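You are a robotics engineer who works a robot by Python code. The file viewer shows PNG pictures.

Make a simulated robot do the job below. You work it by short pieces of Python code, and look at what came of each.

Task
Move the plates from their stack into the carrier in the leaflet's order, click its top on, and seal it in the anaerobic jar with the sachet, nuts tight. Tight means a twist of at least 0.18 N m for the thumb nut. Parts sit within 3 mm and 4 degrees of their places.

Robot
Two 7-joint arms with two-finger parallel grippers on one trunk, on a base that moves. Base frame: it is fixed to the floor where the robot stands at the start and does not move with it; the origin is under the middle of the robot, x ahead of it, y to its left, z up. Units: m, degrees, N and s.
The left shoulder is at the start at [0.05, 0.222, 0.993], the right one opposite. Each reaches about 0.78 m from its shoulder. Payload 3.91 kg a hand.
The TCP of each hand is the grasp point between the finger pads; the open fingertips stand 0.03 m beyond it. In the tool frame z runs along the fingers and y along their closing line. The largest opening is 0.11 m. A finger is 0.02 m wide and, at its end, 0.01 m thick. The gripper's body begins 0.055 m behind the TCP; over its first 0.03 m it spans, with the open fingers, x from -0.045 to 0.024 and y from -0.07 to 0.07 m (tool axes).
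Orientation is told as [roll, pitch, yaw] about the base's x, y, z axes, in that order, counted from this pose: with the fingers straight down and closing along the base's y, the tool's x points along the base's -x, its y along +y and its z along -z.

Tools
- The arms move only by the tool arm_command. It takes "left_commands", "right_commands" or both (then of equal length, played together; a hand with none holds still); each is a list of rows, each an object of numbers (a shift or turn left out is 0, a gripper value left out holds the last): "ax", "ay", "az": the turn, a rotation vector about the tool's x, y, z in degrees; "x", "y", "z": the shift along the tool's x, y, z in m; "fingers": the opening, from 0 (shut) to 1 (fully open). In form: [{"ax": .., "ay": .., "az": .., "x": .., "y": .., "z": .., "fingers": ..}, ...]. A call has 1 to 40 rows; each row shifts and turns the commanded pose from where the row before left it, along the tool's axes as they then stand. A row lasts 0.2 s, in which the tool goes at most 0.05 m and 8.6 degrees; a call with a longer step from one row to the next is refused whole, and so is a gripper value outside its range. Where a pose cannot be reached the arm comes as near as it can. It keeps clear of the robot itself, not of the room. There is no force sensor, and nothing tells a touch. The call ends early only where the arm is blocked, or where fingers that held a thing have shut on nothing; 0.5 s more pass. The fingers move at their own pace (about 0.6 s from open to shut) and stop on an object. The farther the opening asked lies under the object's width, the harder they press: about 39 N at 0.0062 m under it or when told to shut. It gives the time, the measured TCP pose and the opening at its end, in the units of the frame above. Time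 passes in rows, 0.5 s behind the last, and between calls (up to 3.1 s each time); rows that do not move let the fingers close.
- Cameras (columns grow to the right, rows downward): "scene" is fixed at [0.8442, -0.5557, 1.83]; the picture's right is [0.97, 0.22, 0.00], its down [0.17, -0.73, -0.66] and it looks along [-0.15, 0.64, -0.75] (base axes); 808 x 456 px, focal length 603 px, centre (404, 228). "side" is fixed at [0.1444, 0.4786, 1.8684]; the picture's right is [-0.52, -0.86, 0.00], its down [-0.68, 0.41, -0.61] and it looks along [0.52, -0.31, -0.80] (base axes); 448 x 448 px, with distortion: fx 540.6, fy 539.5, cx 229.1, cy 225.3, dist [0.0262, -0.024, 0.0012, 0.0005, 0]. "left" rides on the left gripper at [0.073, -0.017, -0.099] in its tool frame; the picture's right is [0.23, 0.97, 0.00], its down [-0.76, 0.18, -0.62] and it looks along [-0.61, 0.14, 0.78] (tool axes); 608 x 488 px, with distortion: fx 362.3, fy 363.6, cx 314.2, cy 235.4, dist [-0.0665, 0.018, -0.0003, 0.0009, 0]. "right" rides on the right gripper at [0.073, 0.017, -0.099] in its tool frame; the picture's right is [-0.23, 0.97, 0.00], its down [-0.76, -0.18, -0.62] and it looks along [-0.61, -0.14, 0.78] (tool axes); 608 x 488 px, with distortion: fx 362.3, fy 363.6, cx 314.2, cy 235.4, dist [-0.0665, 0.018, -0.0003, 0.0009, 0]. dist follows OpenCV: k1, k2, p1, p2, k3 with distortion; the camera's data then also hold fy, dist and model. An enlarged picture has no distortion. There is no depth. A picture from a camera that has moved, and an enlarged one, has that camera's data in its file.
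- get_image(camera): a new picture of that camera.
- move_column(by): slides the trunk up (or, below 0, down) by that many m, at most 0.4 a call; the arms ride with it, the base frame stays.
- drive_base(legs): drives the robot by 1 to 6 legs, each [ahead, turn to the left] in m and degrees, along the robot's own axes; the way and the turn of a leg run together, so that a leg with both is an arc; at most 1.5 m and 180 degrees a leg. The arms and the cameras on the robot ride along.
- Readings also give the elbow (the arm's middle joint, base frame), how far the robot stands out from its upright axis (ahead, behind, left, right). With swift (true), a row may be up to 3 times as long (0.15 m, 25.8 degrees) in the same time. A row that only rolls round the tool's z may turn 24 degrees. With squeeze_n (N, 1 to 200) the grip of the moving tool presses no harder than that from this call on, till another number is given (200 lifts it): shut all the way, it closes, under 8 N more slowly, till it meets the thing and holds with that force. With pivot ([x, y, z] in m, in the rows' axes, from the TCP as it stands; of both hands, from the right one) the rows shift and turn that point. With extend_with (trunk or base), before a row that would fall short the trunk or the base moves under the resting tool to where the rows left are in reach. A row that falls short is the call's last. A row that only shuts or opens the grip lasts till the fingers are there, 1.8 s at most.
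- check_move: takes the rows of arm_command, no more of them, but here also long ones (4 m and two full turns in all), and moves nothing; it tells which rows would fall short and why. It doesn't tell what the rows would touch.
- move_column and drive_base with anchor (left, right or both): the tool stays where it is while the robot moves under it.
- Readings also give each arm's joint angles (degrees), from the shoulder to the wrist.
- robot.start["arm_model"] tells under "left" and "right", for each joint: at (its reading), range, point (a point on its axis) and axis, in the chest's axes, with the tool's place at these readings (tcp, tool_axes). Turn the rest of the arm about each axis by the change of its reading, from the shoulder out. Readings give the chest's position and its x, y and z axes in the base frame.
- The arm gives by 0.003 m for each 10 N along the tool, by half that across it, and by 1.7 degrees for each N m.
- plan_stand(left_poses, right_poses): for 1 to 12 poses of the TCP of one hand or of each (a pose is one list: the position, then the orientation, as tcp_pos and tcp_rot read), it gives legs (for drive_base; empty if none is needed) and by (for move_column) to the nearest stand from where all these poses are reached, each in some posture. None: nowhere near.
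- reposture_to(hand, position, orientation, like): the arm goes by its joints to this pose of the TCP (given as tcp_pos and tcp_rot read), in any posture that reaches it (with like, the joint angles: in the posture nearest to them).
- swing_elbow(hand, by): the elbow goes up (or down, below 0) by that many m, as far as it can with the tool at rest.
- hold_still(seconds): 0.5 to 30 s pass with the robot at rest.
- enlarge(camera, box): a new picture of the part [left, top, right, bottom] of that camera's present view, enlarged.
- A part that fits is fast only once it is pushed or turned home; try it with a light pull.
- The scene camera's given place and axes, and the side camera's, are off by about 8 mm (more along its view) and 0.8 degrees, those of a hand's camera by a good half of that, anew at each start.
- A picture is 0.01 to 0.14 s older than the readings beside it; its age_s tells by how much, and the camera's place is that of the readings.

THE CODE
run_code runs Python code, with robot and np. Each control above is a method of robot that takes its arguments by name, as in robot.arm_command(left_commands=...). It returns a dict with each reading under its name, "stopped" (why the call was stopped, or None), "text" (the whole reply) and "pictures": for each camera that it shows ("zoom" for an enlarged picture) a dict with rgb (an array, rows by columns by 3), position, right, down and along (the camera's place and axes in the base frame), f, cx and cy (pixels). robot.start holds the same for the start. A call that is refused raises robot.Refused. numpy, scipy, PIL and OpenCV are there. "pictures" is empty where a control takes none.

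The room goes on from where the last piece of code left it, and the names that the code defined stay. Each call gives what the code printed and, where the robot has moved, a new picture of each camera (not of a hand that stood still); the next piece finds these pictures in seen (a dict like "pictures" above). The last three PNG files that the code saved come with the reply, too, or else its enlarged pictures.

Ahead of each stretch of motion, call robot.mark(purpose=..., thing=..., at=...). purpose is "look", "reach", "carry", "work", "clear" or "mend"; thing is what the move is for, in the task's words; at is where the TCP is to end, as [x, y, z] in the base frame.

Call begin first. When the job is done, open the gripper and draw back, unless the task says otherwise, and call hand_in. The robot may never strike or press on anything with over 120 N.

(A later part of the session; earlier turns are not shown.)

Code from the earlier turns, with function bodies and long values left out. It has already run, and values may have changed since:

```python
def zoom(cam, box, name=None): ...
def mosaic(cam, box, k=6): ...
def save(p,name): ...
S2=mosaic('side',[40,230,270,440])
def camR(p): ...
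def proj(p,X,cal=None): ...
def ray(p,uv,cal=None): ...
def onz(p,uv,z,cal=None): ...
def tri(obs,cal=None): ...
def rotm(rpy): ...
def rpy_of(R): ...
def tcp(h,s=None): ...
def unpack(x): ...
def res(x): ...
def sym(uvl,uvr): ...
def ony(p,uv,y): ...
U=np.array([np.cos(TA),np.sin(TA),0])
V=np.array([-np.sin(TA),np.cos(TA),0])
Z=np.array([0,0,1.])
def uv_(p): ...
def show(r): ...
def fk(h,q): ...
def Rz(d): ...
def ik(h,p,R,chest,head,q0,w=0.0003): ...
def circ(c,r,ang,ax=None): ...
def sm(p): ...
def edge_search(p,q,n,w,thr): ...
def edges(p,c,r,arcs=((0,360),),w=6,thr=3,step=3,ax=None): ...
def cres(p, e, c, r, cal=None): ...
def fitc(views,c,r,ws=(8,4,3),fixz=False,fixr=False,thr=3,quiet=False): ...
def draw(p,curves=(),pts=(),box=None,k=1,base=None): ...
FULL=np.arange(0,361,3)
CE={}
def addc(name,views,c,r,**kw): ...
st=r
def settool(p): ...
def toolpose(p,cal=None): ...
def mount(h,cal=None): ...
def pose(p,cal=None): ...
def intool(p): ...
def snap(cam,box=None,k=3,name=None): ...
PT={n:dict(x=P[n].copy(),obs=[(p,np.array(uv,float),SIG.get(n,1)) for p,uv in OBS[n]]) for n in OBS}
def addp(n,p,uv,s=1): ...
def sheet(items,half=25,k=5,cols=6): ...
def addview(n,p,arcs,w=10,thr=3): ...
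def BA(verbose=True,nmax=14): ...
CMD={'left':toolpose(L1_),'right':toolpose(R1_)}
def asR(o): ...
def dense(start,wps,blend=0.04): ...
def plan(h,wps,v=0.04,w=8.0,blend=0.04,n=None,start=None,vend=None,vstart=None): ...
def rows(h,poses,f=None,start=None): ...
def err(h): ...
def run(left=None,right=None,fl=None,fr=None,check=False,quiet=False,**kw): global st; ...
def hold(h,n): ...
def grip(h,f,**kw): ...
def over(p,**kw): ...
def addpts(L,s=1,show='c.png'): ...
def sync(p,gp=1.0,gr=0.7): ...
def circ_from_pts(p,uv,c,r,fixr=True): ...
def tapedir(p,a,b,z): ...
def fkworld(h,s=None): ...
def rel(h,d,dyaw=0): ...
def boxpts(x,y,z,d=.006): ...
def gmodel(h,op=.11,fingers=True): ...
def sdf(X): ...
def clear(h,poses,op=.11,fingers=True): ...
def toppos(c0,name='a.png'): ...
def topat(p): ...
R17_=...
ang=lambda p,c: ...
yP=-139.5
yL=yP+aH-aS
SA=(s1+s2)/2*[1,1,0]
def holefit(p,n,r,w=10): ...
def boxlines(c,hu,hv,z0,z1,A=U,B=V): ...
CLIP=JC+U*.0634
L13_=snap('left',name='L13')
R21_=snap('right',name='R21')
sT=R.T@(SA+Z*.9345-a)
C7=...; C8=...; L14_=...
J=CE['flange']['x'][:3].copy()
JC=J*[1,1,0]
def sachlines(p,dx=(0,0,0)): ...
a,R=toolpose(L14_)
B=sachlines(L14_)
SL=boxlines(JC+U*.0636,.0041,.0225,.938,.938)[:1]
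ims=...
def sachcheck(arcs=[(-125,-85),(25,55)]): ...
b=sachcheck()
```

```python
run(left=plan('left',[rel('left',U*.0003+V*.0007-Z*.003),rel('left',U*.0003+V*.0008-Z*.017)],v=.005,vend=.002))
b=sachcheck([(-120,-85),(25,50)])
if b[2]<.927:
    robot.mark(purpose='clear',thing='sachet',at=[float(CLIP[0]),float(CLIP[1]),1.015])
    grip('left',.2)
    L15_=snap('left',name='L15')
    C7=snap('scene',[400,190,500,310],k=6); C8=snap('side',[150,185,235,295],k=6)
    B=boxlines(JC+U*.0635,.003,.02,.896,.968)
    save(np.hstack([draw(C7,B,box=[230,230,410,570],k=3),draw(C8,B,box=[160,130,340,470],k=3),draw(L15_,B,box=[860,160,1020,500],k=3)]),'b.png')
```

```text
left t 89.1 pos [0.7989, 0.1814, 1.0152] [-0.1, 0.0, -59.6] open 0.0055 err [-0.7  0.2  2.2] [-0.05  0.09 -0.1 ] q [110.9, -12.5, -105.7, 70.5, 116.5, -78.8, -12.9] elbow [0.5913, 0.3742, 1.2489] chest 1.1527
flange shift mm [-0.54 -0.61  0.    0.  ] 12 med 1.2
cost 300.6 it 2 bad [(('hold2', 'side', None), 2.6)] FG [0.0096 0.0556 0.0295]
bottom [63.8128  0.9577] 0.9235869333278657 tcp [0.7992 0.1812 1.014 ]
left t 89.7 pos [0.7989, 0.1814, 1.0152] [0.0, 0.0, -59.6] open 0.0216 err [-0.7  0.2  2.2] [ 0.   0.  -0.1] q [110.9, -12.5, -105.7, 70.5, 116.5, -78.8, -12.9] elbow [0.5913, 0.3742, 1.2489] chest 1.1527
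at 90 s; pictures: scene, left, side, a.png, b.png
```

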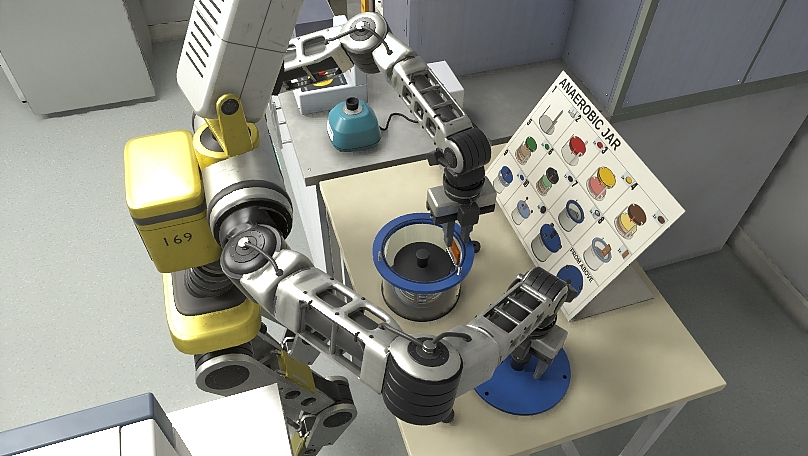

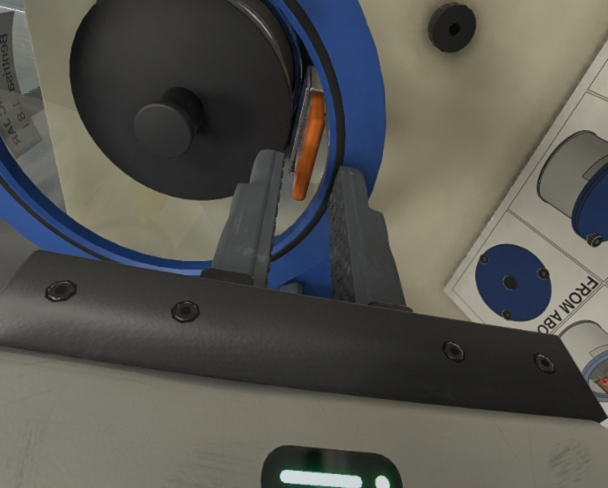

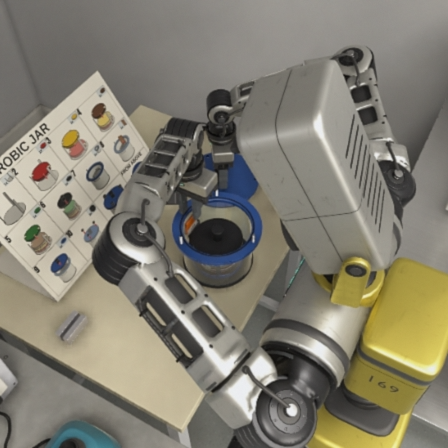

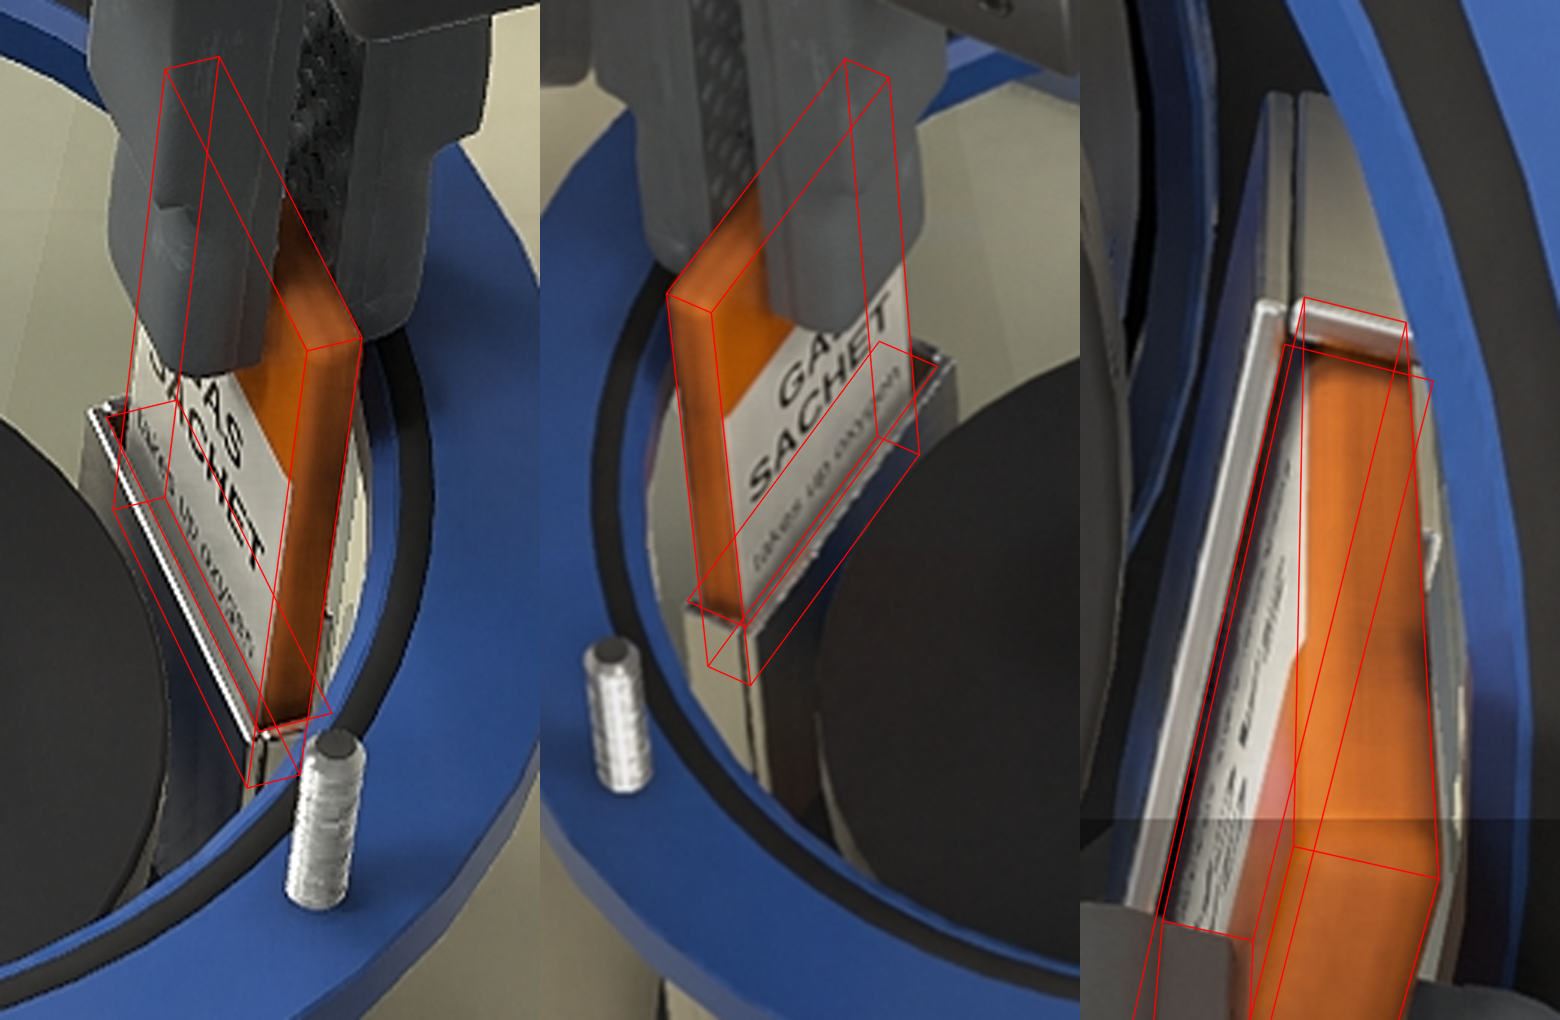

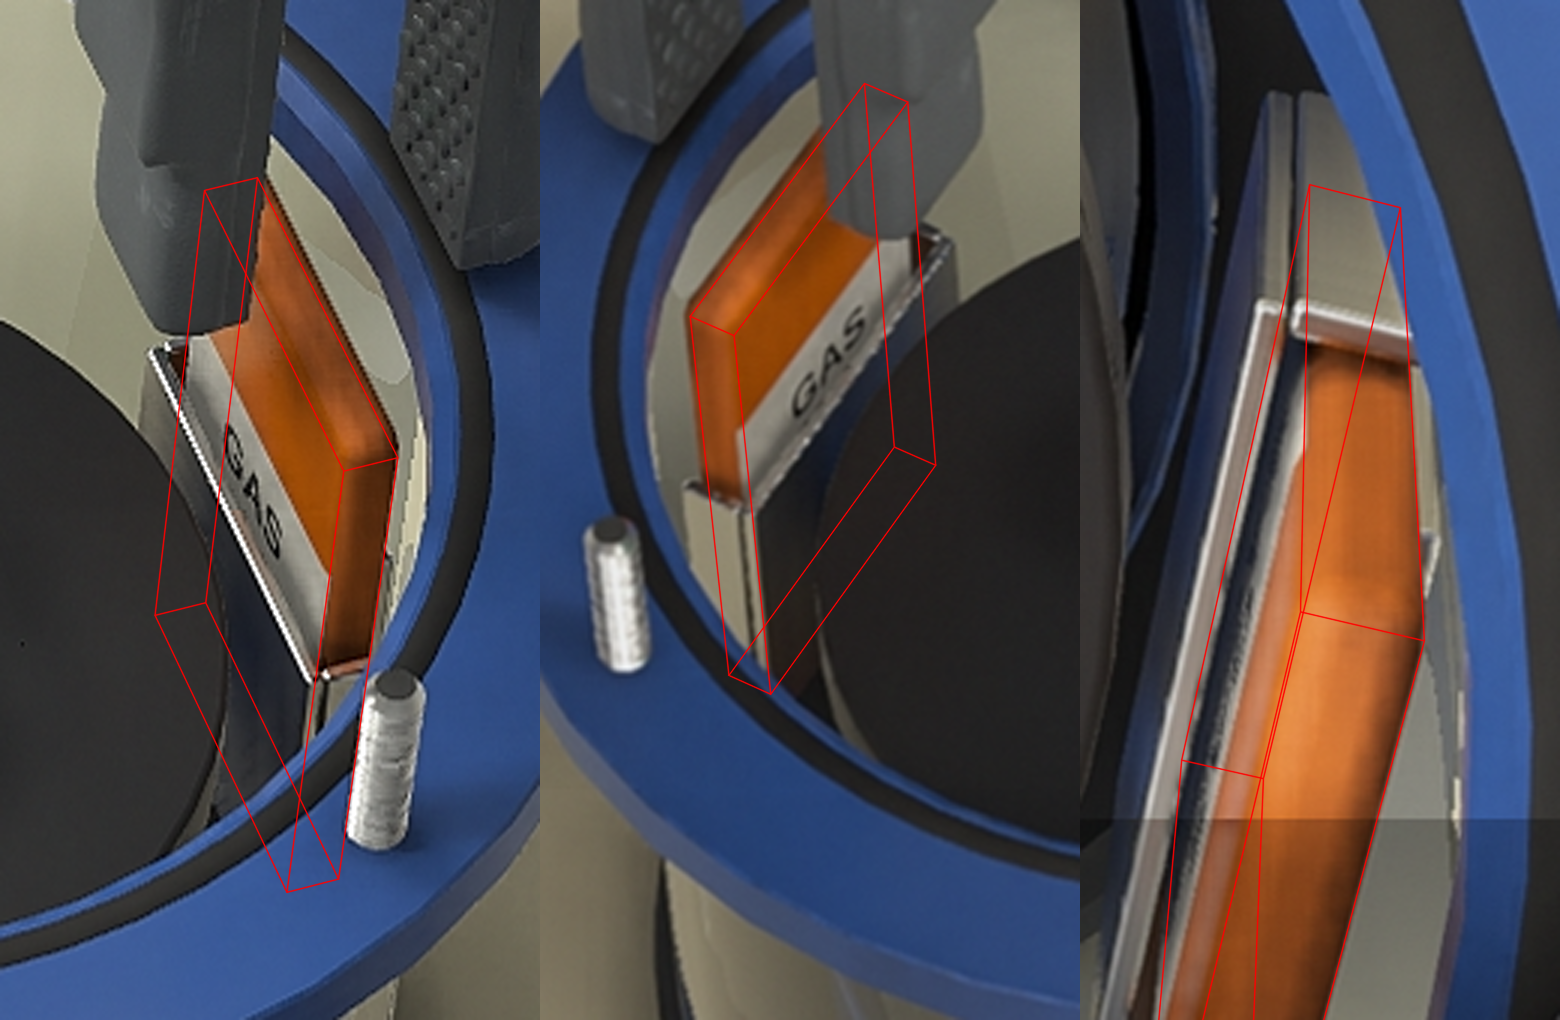

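```python
NC=PT['nutC']['x'].copy(); print(NC)
y,E=fitc([(R17_,[(0,150)]),(L14_,[(-120,0)]),(S2,[(-110,50)])],NC,.013,ws=(6,4,3)); rN=y[3]
NCz=NC*[1,1,0]
pl=plan('left',[(CLIP+Z*1.07,-65,.03),(NCz+Z*1.06,-112,.04),(NCz+Z*1.0,-115),(NCz+Z*.925,-115)],v=.03)
clear('left',pl[1:]+[(NCz+Z*.894,asR(-115))],.046)
S1_,S2_,S3_=[PT[n]['x']*[1,1,0] for n in('stud1','stud2','stud3')]
for S,y0 in((S1_,95),(S2_,115)):
    run(left=[(CLIP+Z*1.07,asR(-65)),(NCz+Z*1.06,asR(-115)),(NCz+Z*.894,asR(-115)),(NCz+Z*1.08,asR(-115)),(np.array([.68,.40,1.09]),asR(0)),(S+Z*1.09,asR(y0))]+[(S+Z*1.03,asR(y0-k*40)) for k in range(9)],check=True)
robot.mark(purpose='reach',thing='thumb nut',at=[float(NC[0]),float(NC[1]),.894])
run(left=pl,fl={3:.42})
L16_=snap('left',name='L16'); save(over(L16_),'a.png')
```

```text
[0.8337 0.2699 0.8765]
c [0.8335 0.2697 0.8764] r 0.01297 n [50, 39, 54] med 0.23
{'leaflet': 64, 'flange': 8, 'stud': 24, 'table': 5}
15 rows: every row is in reach
15 rows: every row is in reach
left t 92.9 pos [0.8317, 0.269, 0.9257] [0.0, 0.0, -114.8] open 0.0467 err [-2.  -0.9  0.7] [0.  0.  0.2] q [95.9, -5.4, -107.3, 63.9, 103.4, -76.7, -78.7] elbow [0.5923, 0.4177, 1.1805] chest 1.1524
at 93 s; pictures: scene, left, side, a.png
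```

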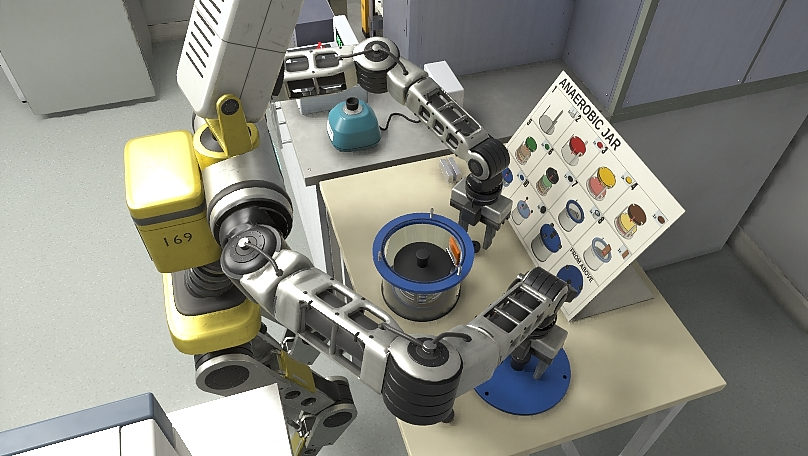

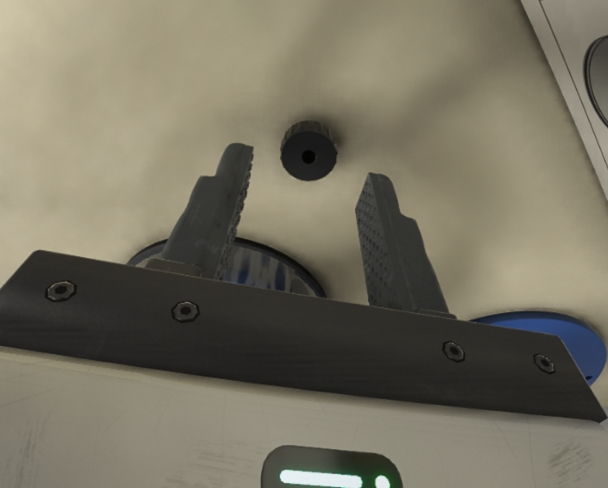

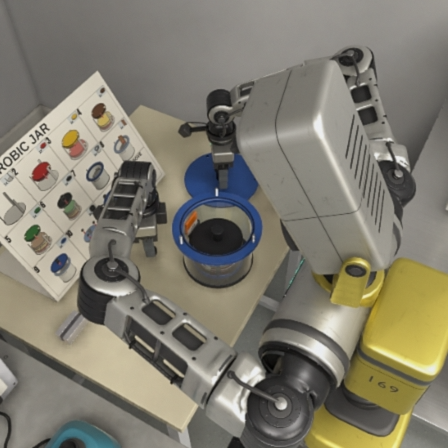

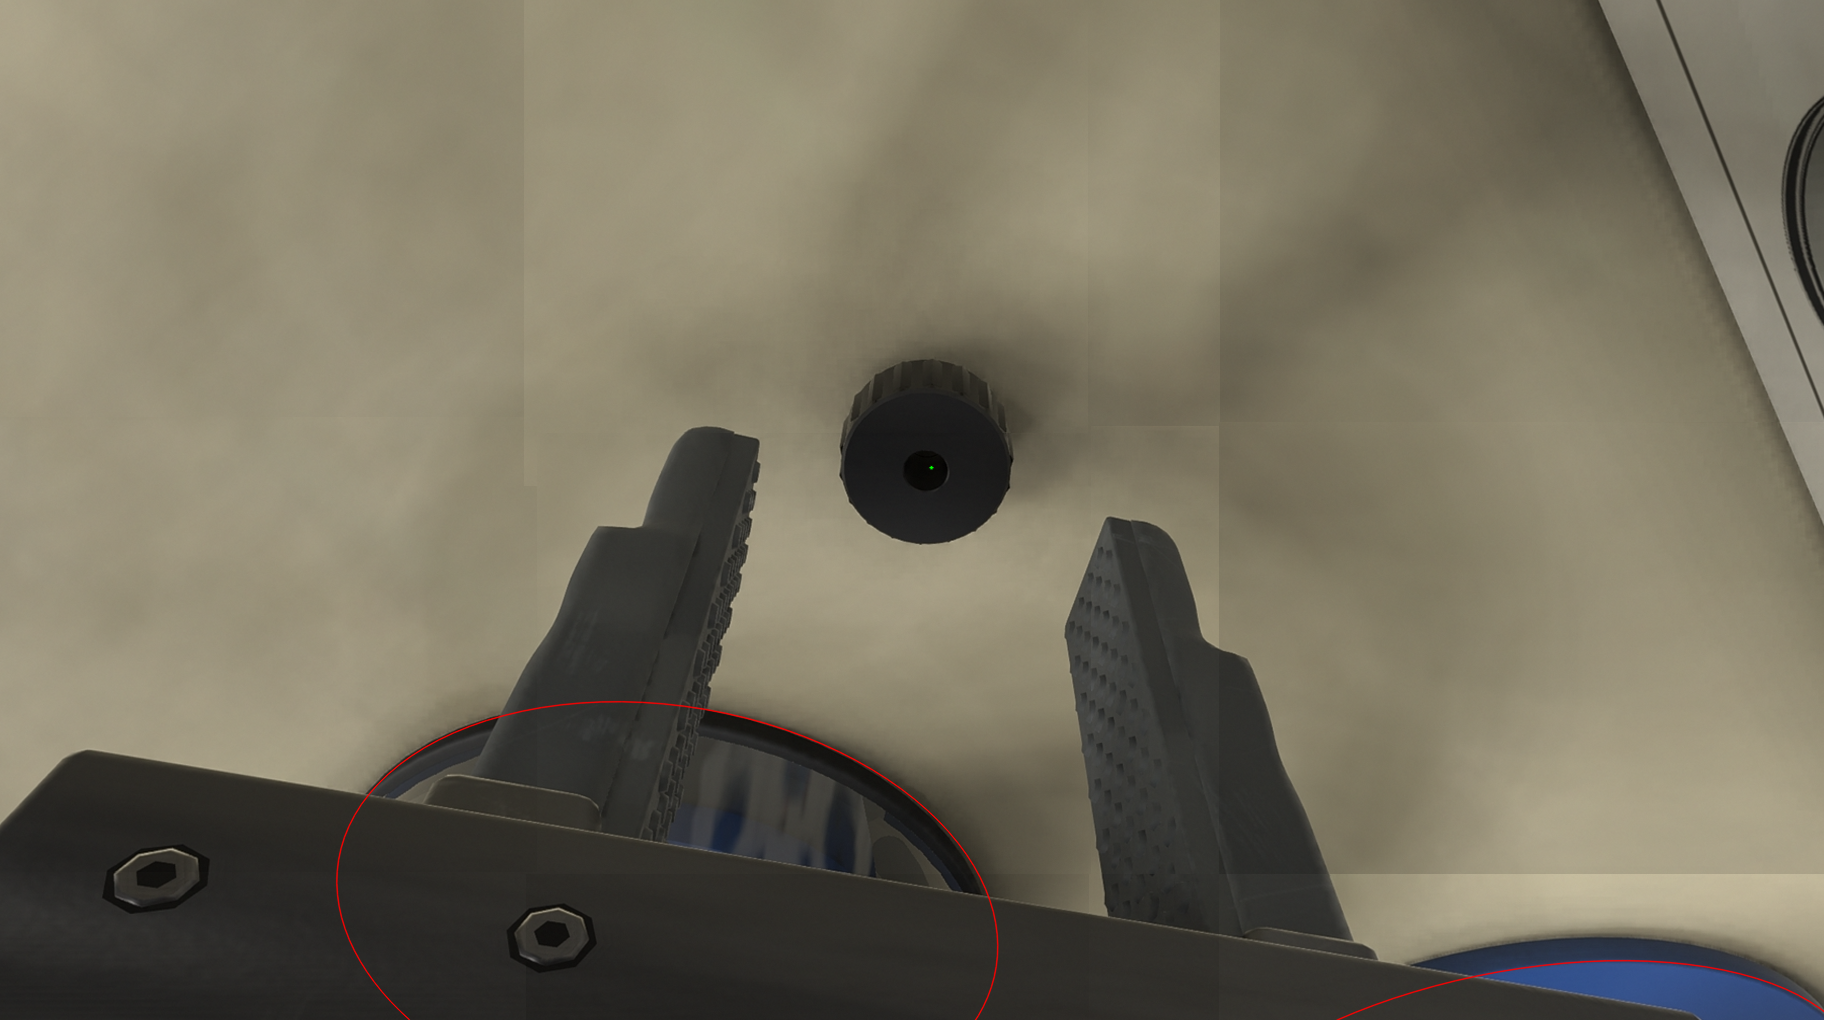

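```python
def nuthole(p,c,w=10):
    y,E=fitc([(p,[(0,360)])],c,.0034,ws=(w,4,3),fixz=True,thr=1,quiet=True); print('hole r',round(y[3],5),len(E[0])); return proj(p,y[:3])
uv=nuthole(L16_,NC); print(uv); addp('nutC',L16_,uv,.8); addview('jarbase',L16_,[(0,45)],w=6); BA(False)
a,R=toolpose(L16_); d=PT['nutC']['x']+Z*.0178-a; print(d*1000)
run(left=plan('left',[rel('left',d*[.85,.85,.4]),rel('left',d*[.85,.85,1])],v=.012,vend=.002))
L17_=snap('left',name='L17'); uv=nuthole(L17_,PT['nutC']['x'],12); addp('nutC',L17_,uv,.8)
y,E=fitc([(L17_,[(170,320)])],PT['nutC']['x'],rN,ws=(12,4,3),fixr=True)
BA(False); a,R=toolpose(L17_); print('nut in tool',R.T@(PT['nutC']['x']-a)*1000)
save(draw(L17_,[circ(PT['nutC']['x'],rN,FULL)],[uv],box=[650,350,1250,750],k=2),'a.png')
```

```text
hole r 0.00337 120
[924.9325 470.4091]
jarbase shift mm [-1.25  0.68 -0.   -0.  ] 14 med 0.24
cost 307.5 it 2 bad [(('hold2', 'side', None), 2.6)] FG [0.0096 0.0556 0.0296]
[  0.6501   0.8722 -31.0257]
left t 94.1 pos [0.8331, 0.2705, 0.8938] [0.0, 0.0, -114.9] open 0.0467 err [-1.2 -0.1 -0.2] [0.  0.  0.1] q [92.1, -6.1, -108.6, 62.0, 101.0, -74.5, -79.3] elbow [0.5945, 0.4143, 1.1539] chest 1.1524
hole r 0.00335 120
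c [0.8326 0.2707 0.8775] r 0.01297 n [50] med 0.02
cost 311.2 it 2 bad [(('hold2', 'side', None), 2.6)] FG [0.0096 0.0556 0.0296]
nut in tool [-0.8439 -0.4693 17.077 ]
at 94 s; pictures: scene, left, side, a.png
```

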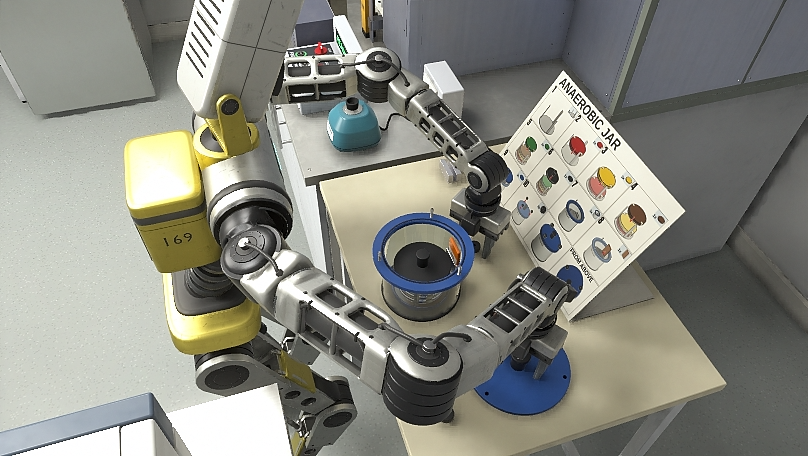

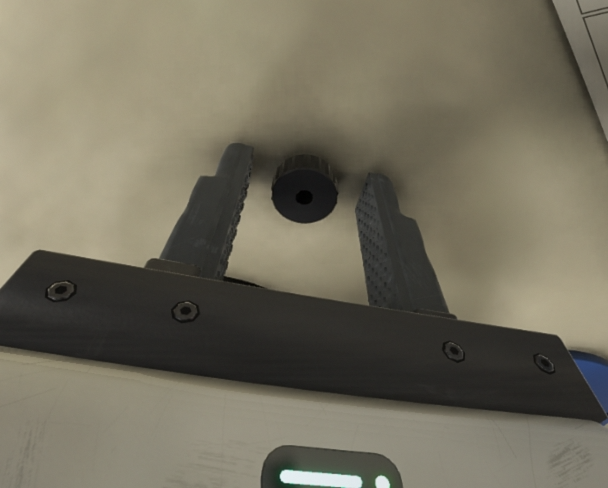

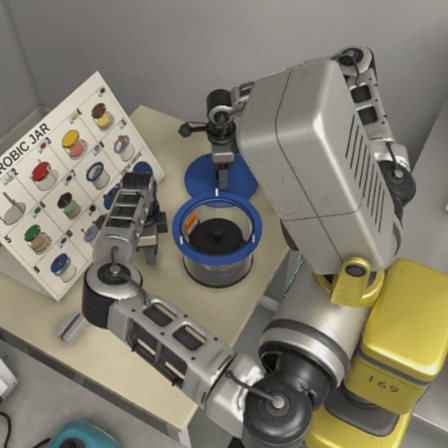

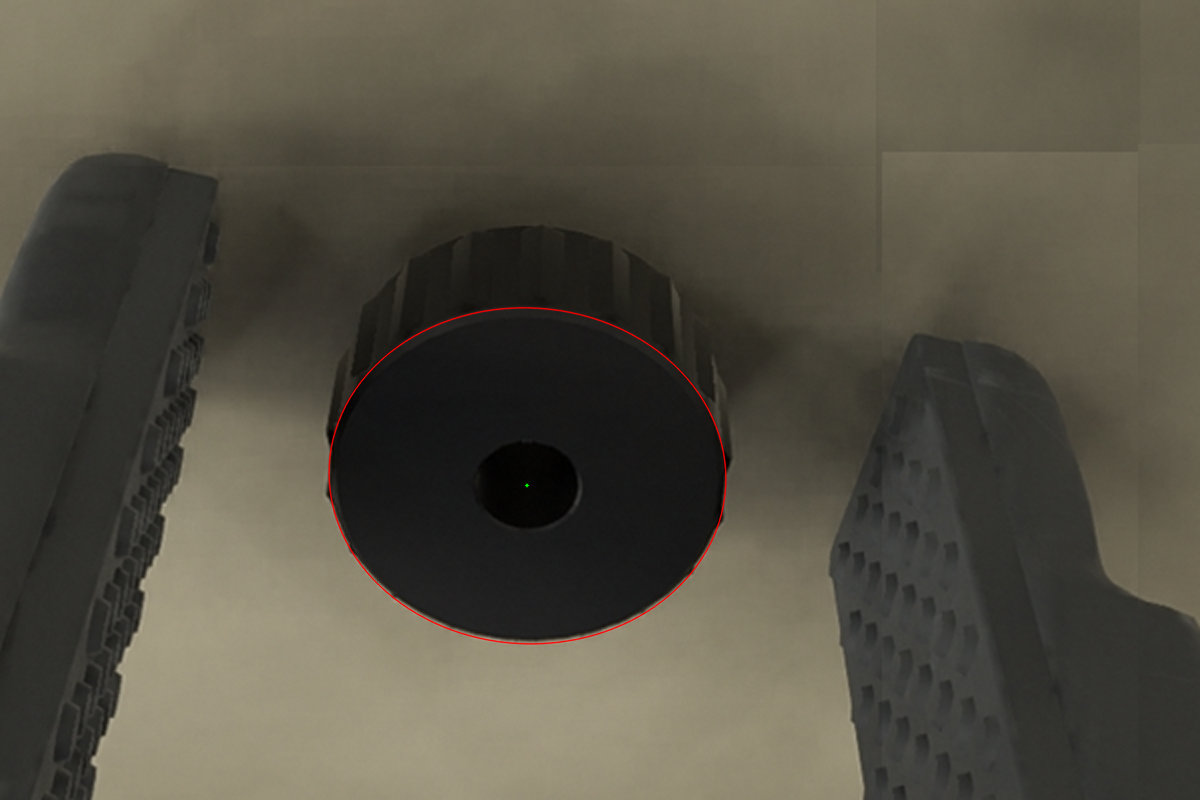

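```python
dl=CMD['left'][1]@[-.0008,-.0004,0]
run(left=[rel('left',dl)]*4,right=hold('right',4),fl={1:0.0},fr={0:0.0},squeeze_n=200)
R22_=snap('right',name='R22')
ok=.02<st['left_opening']<.028 and .024<st['right_opening']<.038
for n in('nutC',): PT[n]['gone']=True
LW2=np.array([.645,.37,1.12]); LIDz=CE['lid']['x'][:3]*[1,1,0]
pl=plan('left',[(NCz+Z*.97,-115,.02),(NCz+[-.02,.03,1.06],-105,.05),(LW2,-60)],v=.035,vstart=.003)
pr=hold('right',4)+plan('right',[(LIDz+Z*1.085,yL-3,.025),(JC+Z*1.085,yP,.015),(JC+Z*1.058,yP)],v=.03,vstart=.003)
clear('left',pl,.03); print({k:round(min(sdf(circ(p-Z*.0425,.094,FULL))[k] for p,R in pr[:-3])*1000) for k in ('flange','stud','leaflet')})
print(len(pl),len(pr),min(np.linalg.norm(pl[min(i,len(pl)-1)][0][:2]-pr[i][0][:2]) for i in range(len(pr))))
for S,y0 in((S1_,100),(S3_,65),(S2_,90)):
    run(left=[pl[-1]],right=pr[4::3]+[(np.array([.80,-.055,1.08]),asR(-60)),(np.array([.80,-.055,.894]),asR(-30)),(np.array([.80,-.055,1.08]),asR(0)),(S+Z*1.09,asR(y0))]+[(S+Z*1.025,asR(y0-k*40)) for k in range(9)],check=True)
save(over(R22_,k=.6),'a.png')
```

```text
left t 95.6 pos [0.8326, 0.2687, 0.8953] [0.0, 0.0, -115.2] open 0.0249 err [-1.  -1.4  1.3] [ 0.   0.  -0.2] q [92.1, -6.0, -108.5, 62.5, 100.8, -74.5, -79.4] elbow [0.5924, 0.4134, 1.1571] chest 1.1523
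right t 95.6 pos [0.9476, 0.0181, 0.9012] [-0.1, 0.3, -114.8] open 0.0348 err [-1.2  0.4 -0.3] [ 0.31 -0.03 -0.28] q [106.7, 62.1, -123.7, 96.9, -84.1, 70.2, -2.9] elbow [0.805, -0.2163, 1.1856] chest 1.1523
{'leaflet': 72, 'flange': 8, 'stud': 27, 'table': 14}
{'flange': 54, 'stud': 40, 'leaflet': 40}
14 22 0.24379274376945662
19 rows: every row is in reach
19 rows: every row is in reach
19 rows: every row is in reach
at 96 s; pictures: scene, right, left, side, a.png
```

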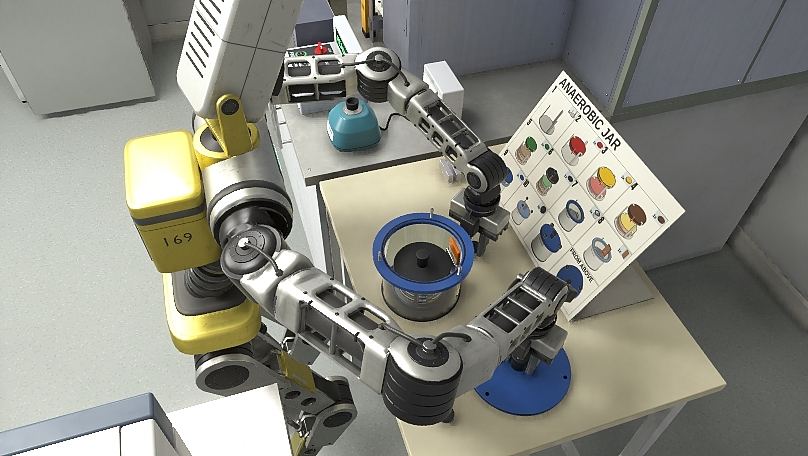

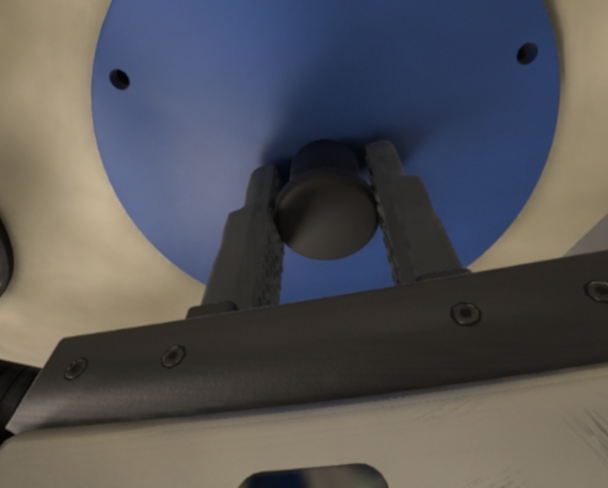

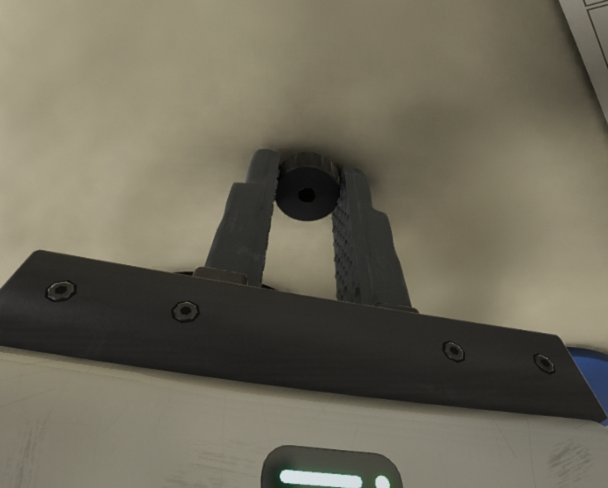

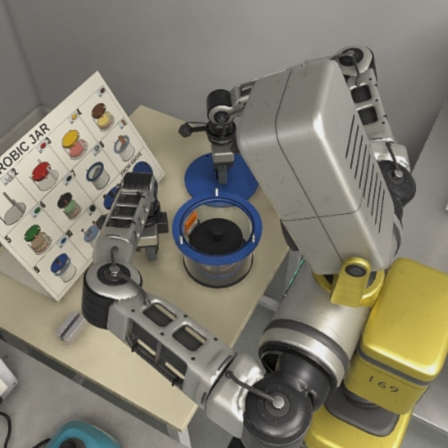

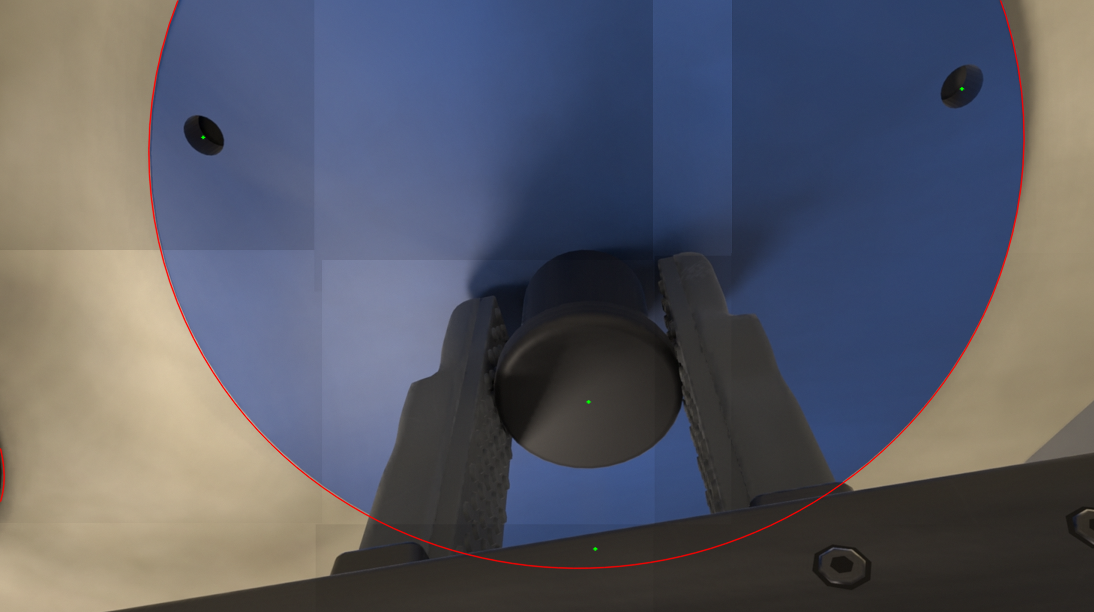

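```python
robot.mark(purpose='carry',thing='jar lid',at=[float(JC[0]),float(JC[1]),1.023])
run(left=pl,right=pr)
CE['lid']['gone']=True
for n in('hole1','hole2','hole3','lidknob'): PT[n]['gone']=True
R23_=snap('right',name='R23'); save(over(R23_),'a.png')
L18_=snap('left',name='L18'); save(over(L18_),'b.png')
C7=snap('scene',[360,180,490,310],k=6); C8=snap('side',[160,160,275,290],k=6)
save(np.hstack([over(C7,k=1.25),over(C8,k=1.25)]),'c.png')
```

```text
left t 100.3 pos [0.6444, 0.3703, 1.1209] [-0.2, -0.2, -59.8] open 0.0249 err [-0.6  0.3  0.9] [-0.27  0.07  0.2 ] q [127.0, 34.7, -102.1, 109.7, 121.6, -89.4, -19.2] elbow [0.4163, 0.5462, 1.3033] chest 1.1523
right t 100.3 pos [0.7456, 0.1469, 1.0591] [-0.4, 0.1, -139.3] open 0.0348 err [ 0.8 -0.7  1.1] [0.37 0.18 0.2 ] q [128.8, 41.3, -112.5, 123.5, -63.4, 78.7, 64.0] elbow [0.7985, -0.1341, 1.2959] chest 1.1523
at 100 s; pictures: scene, right, left, side, a.png, b.png, c.png
```

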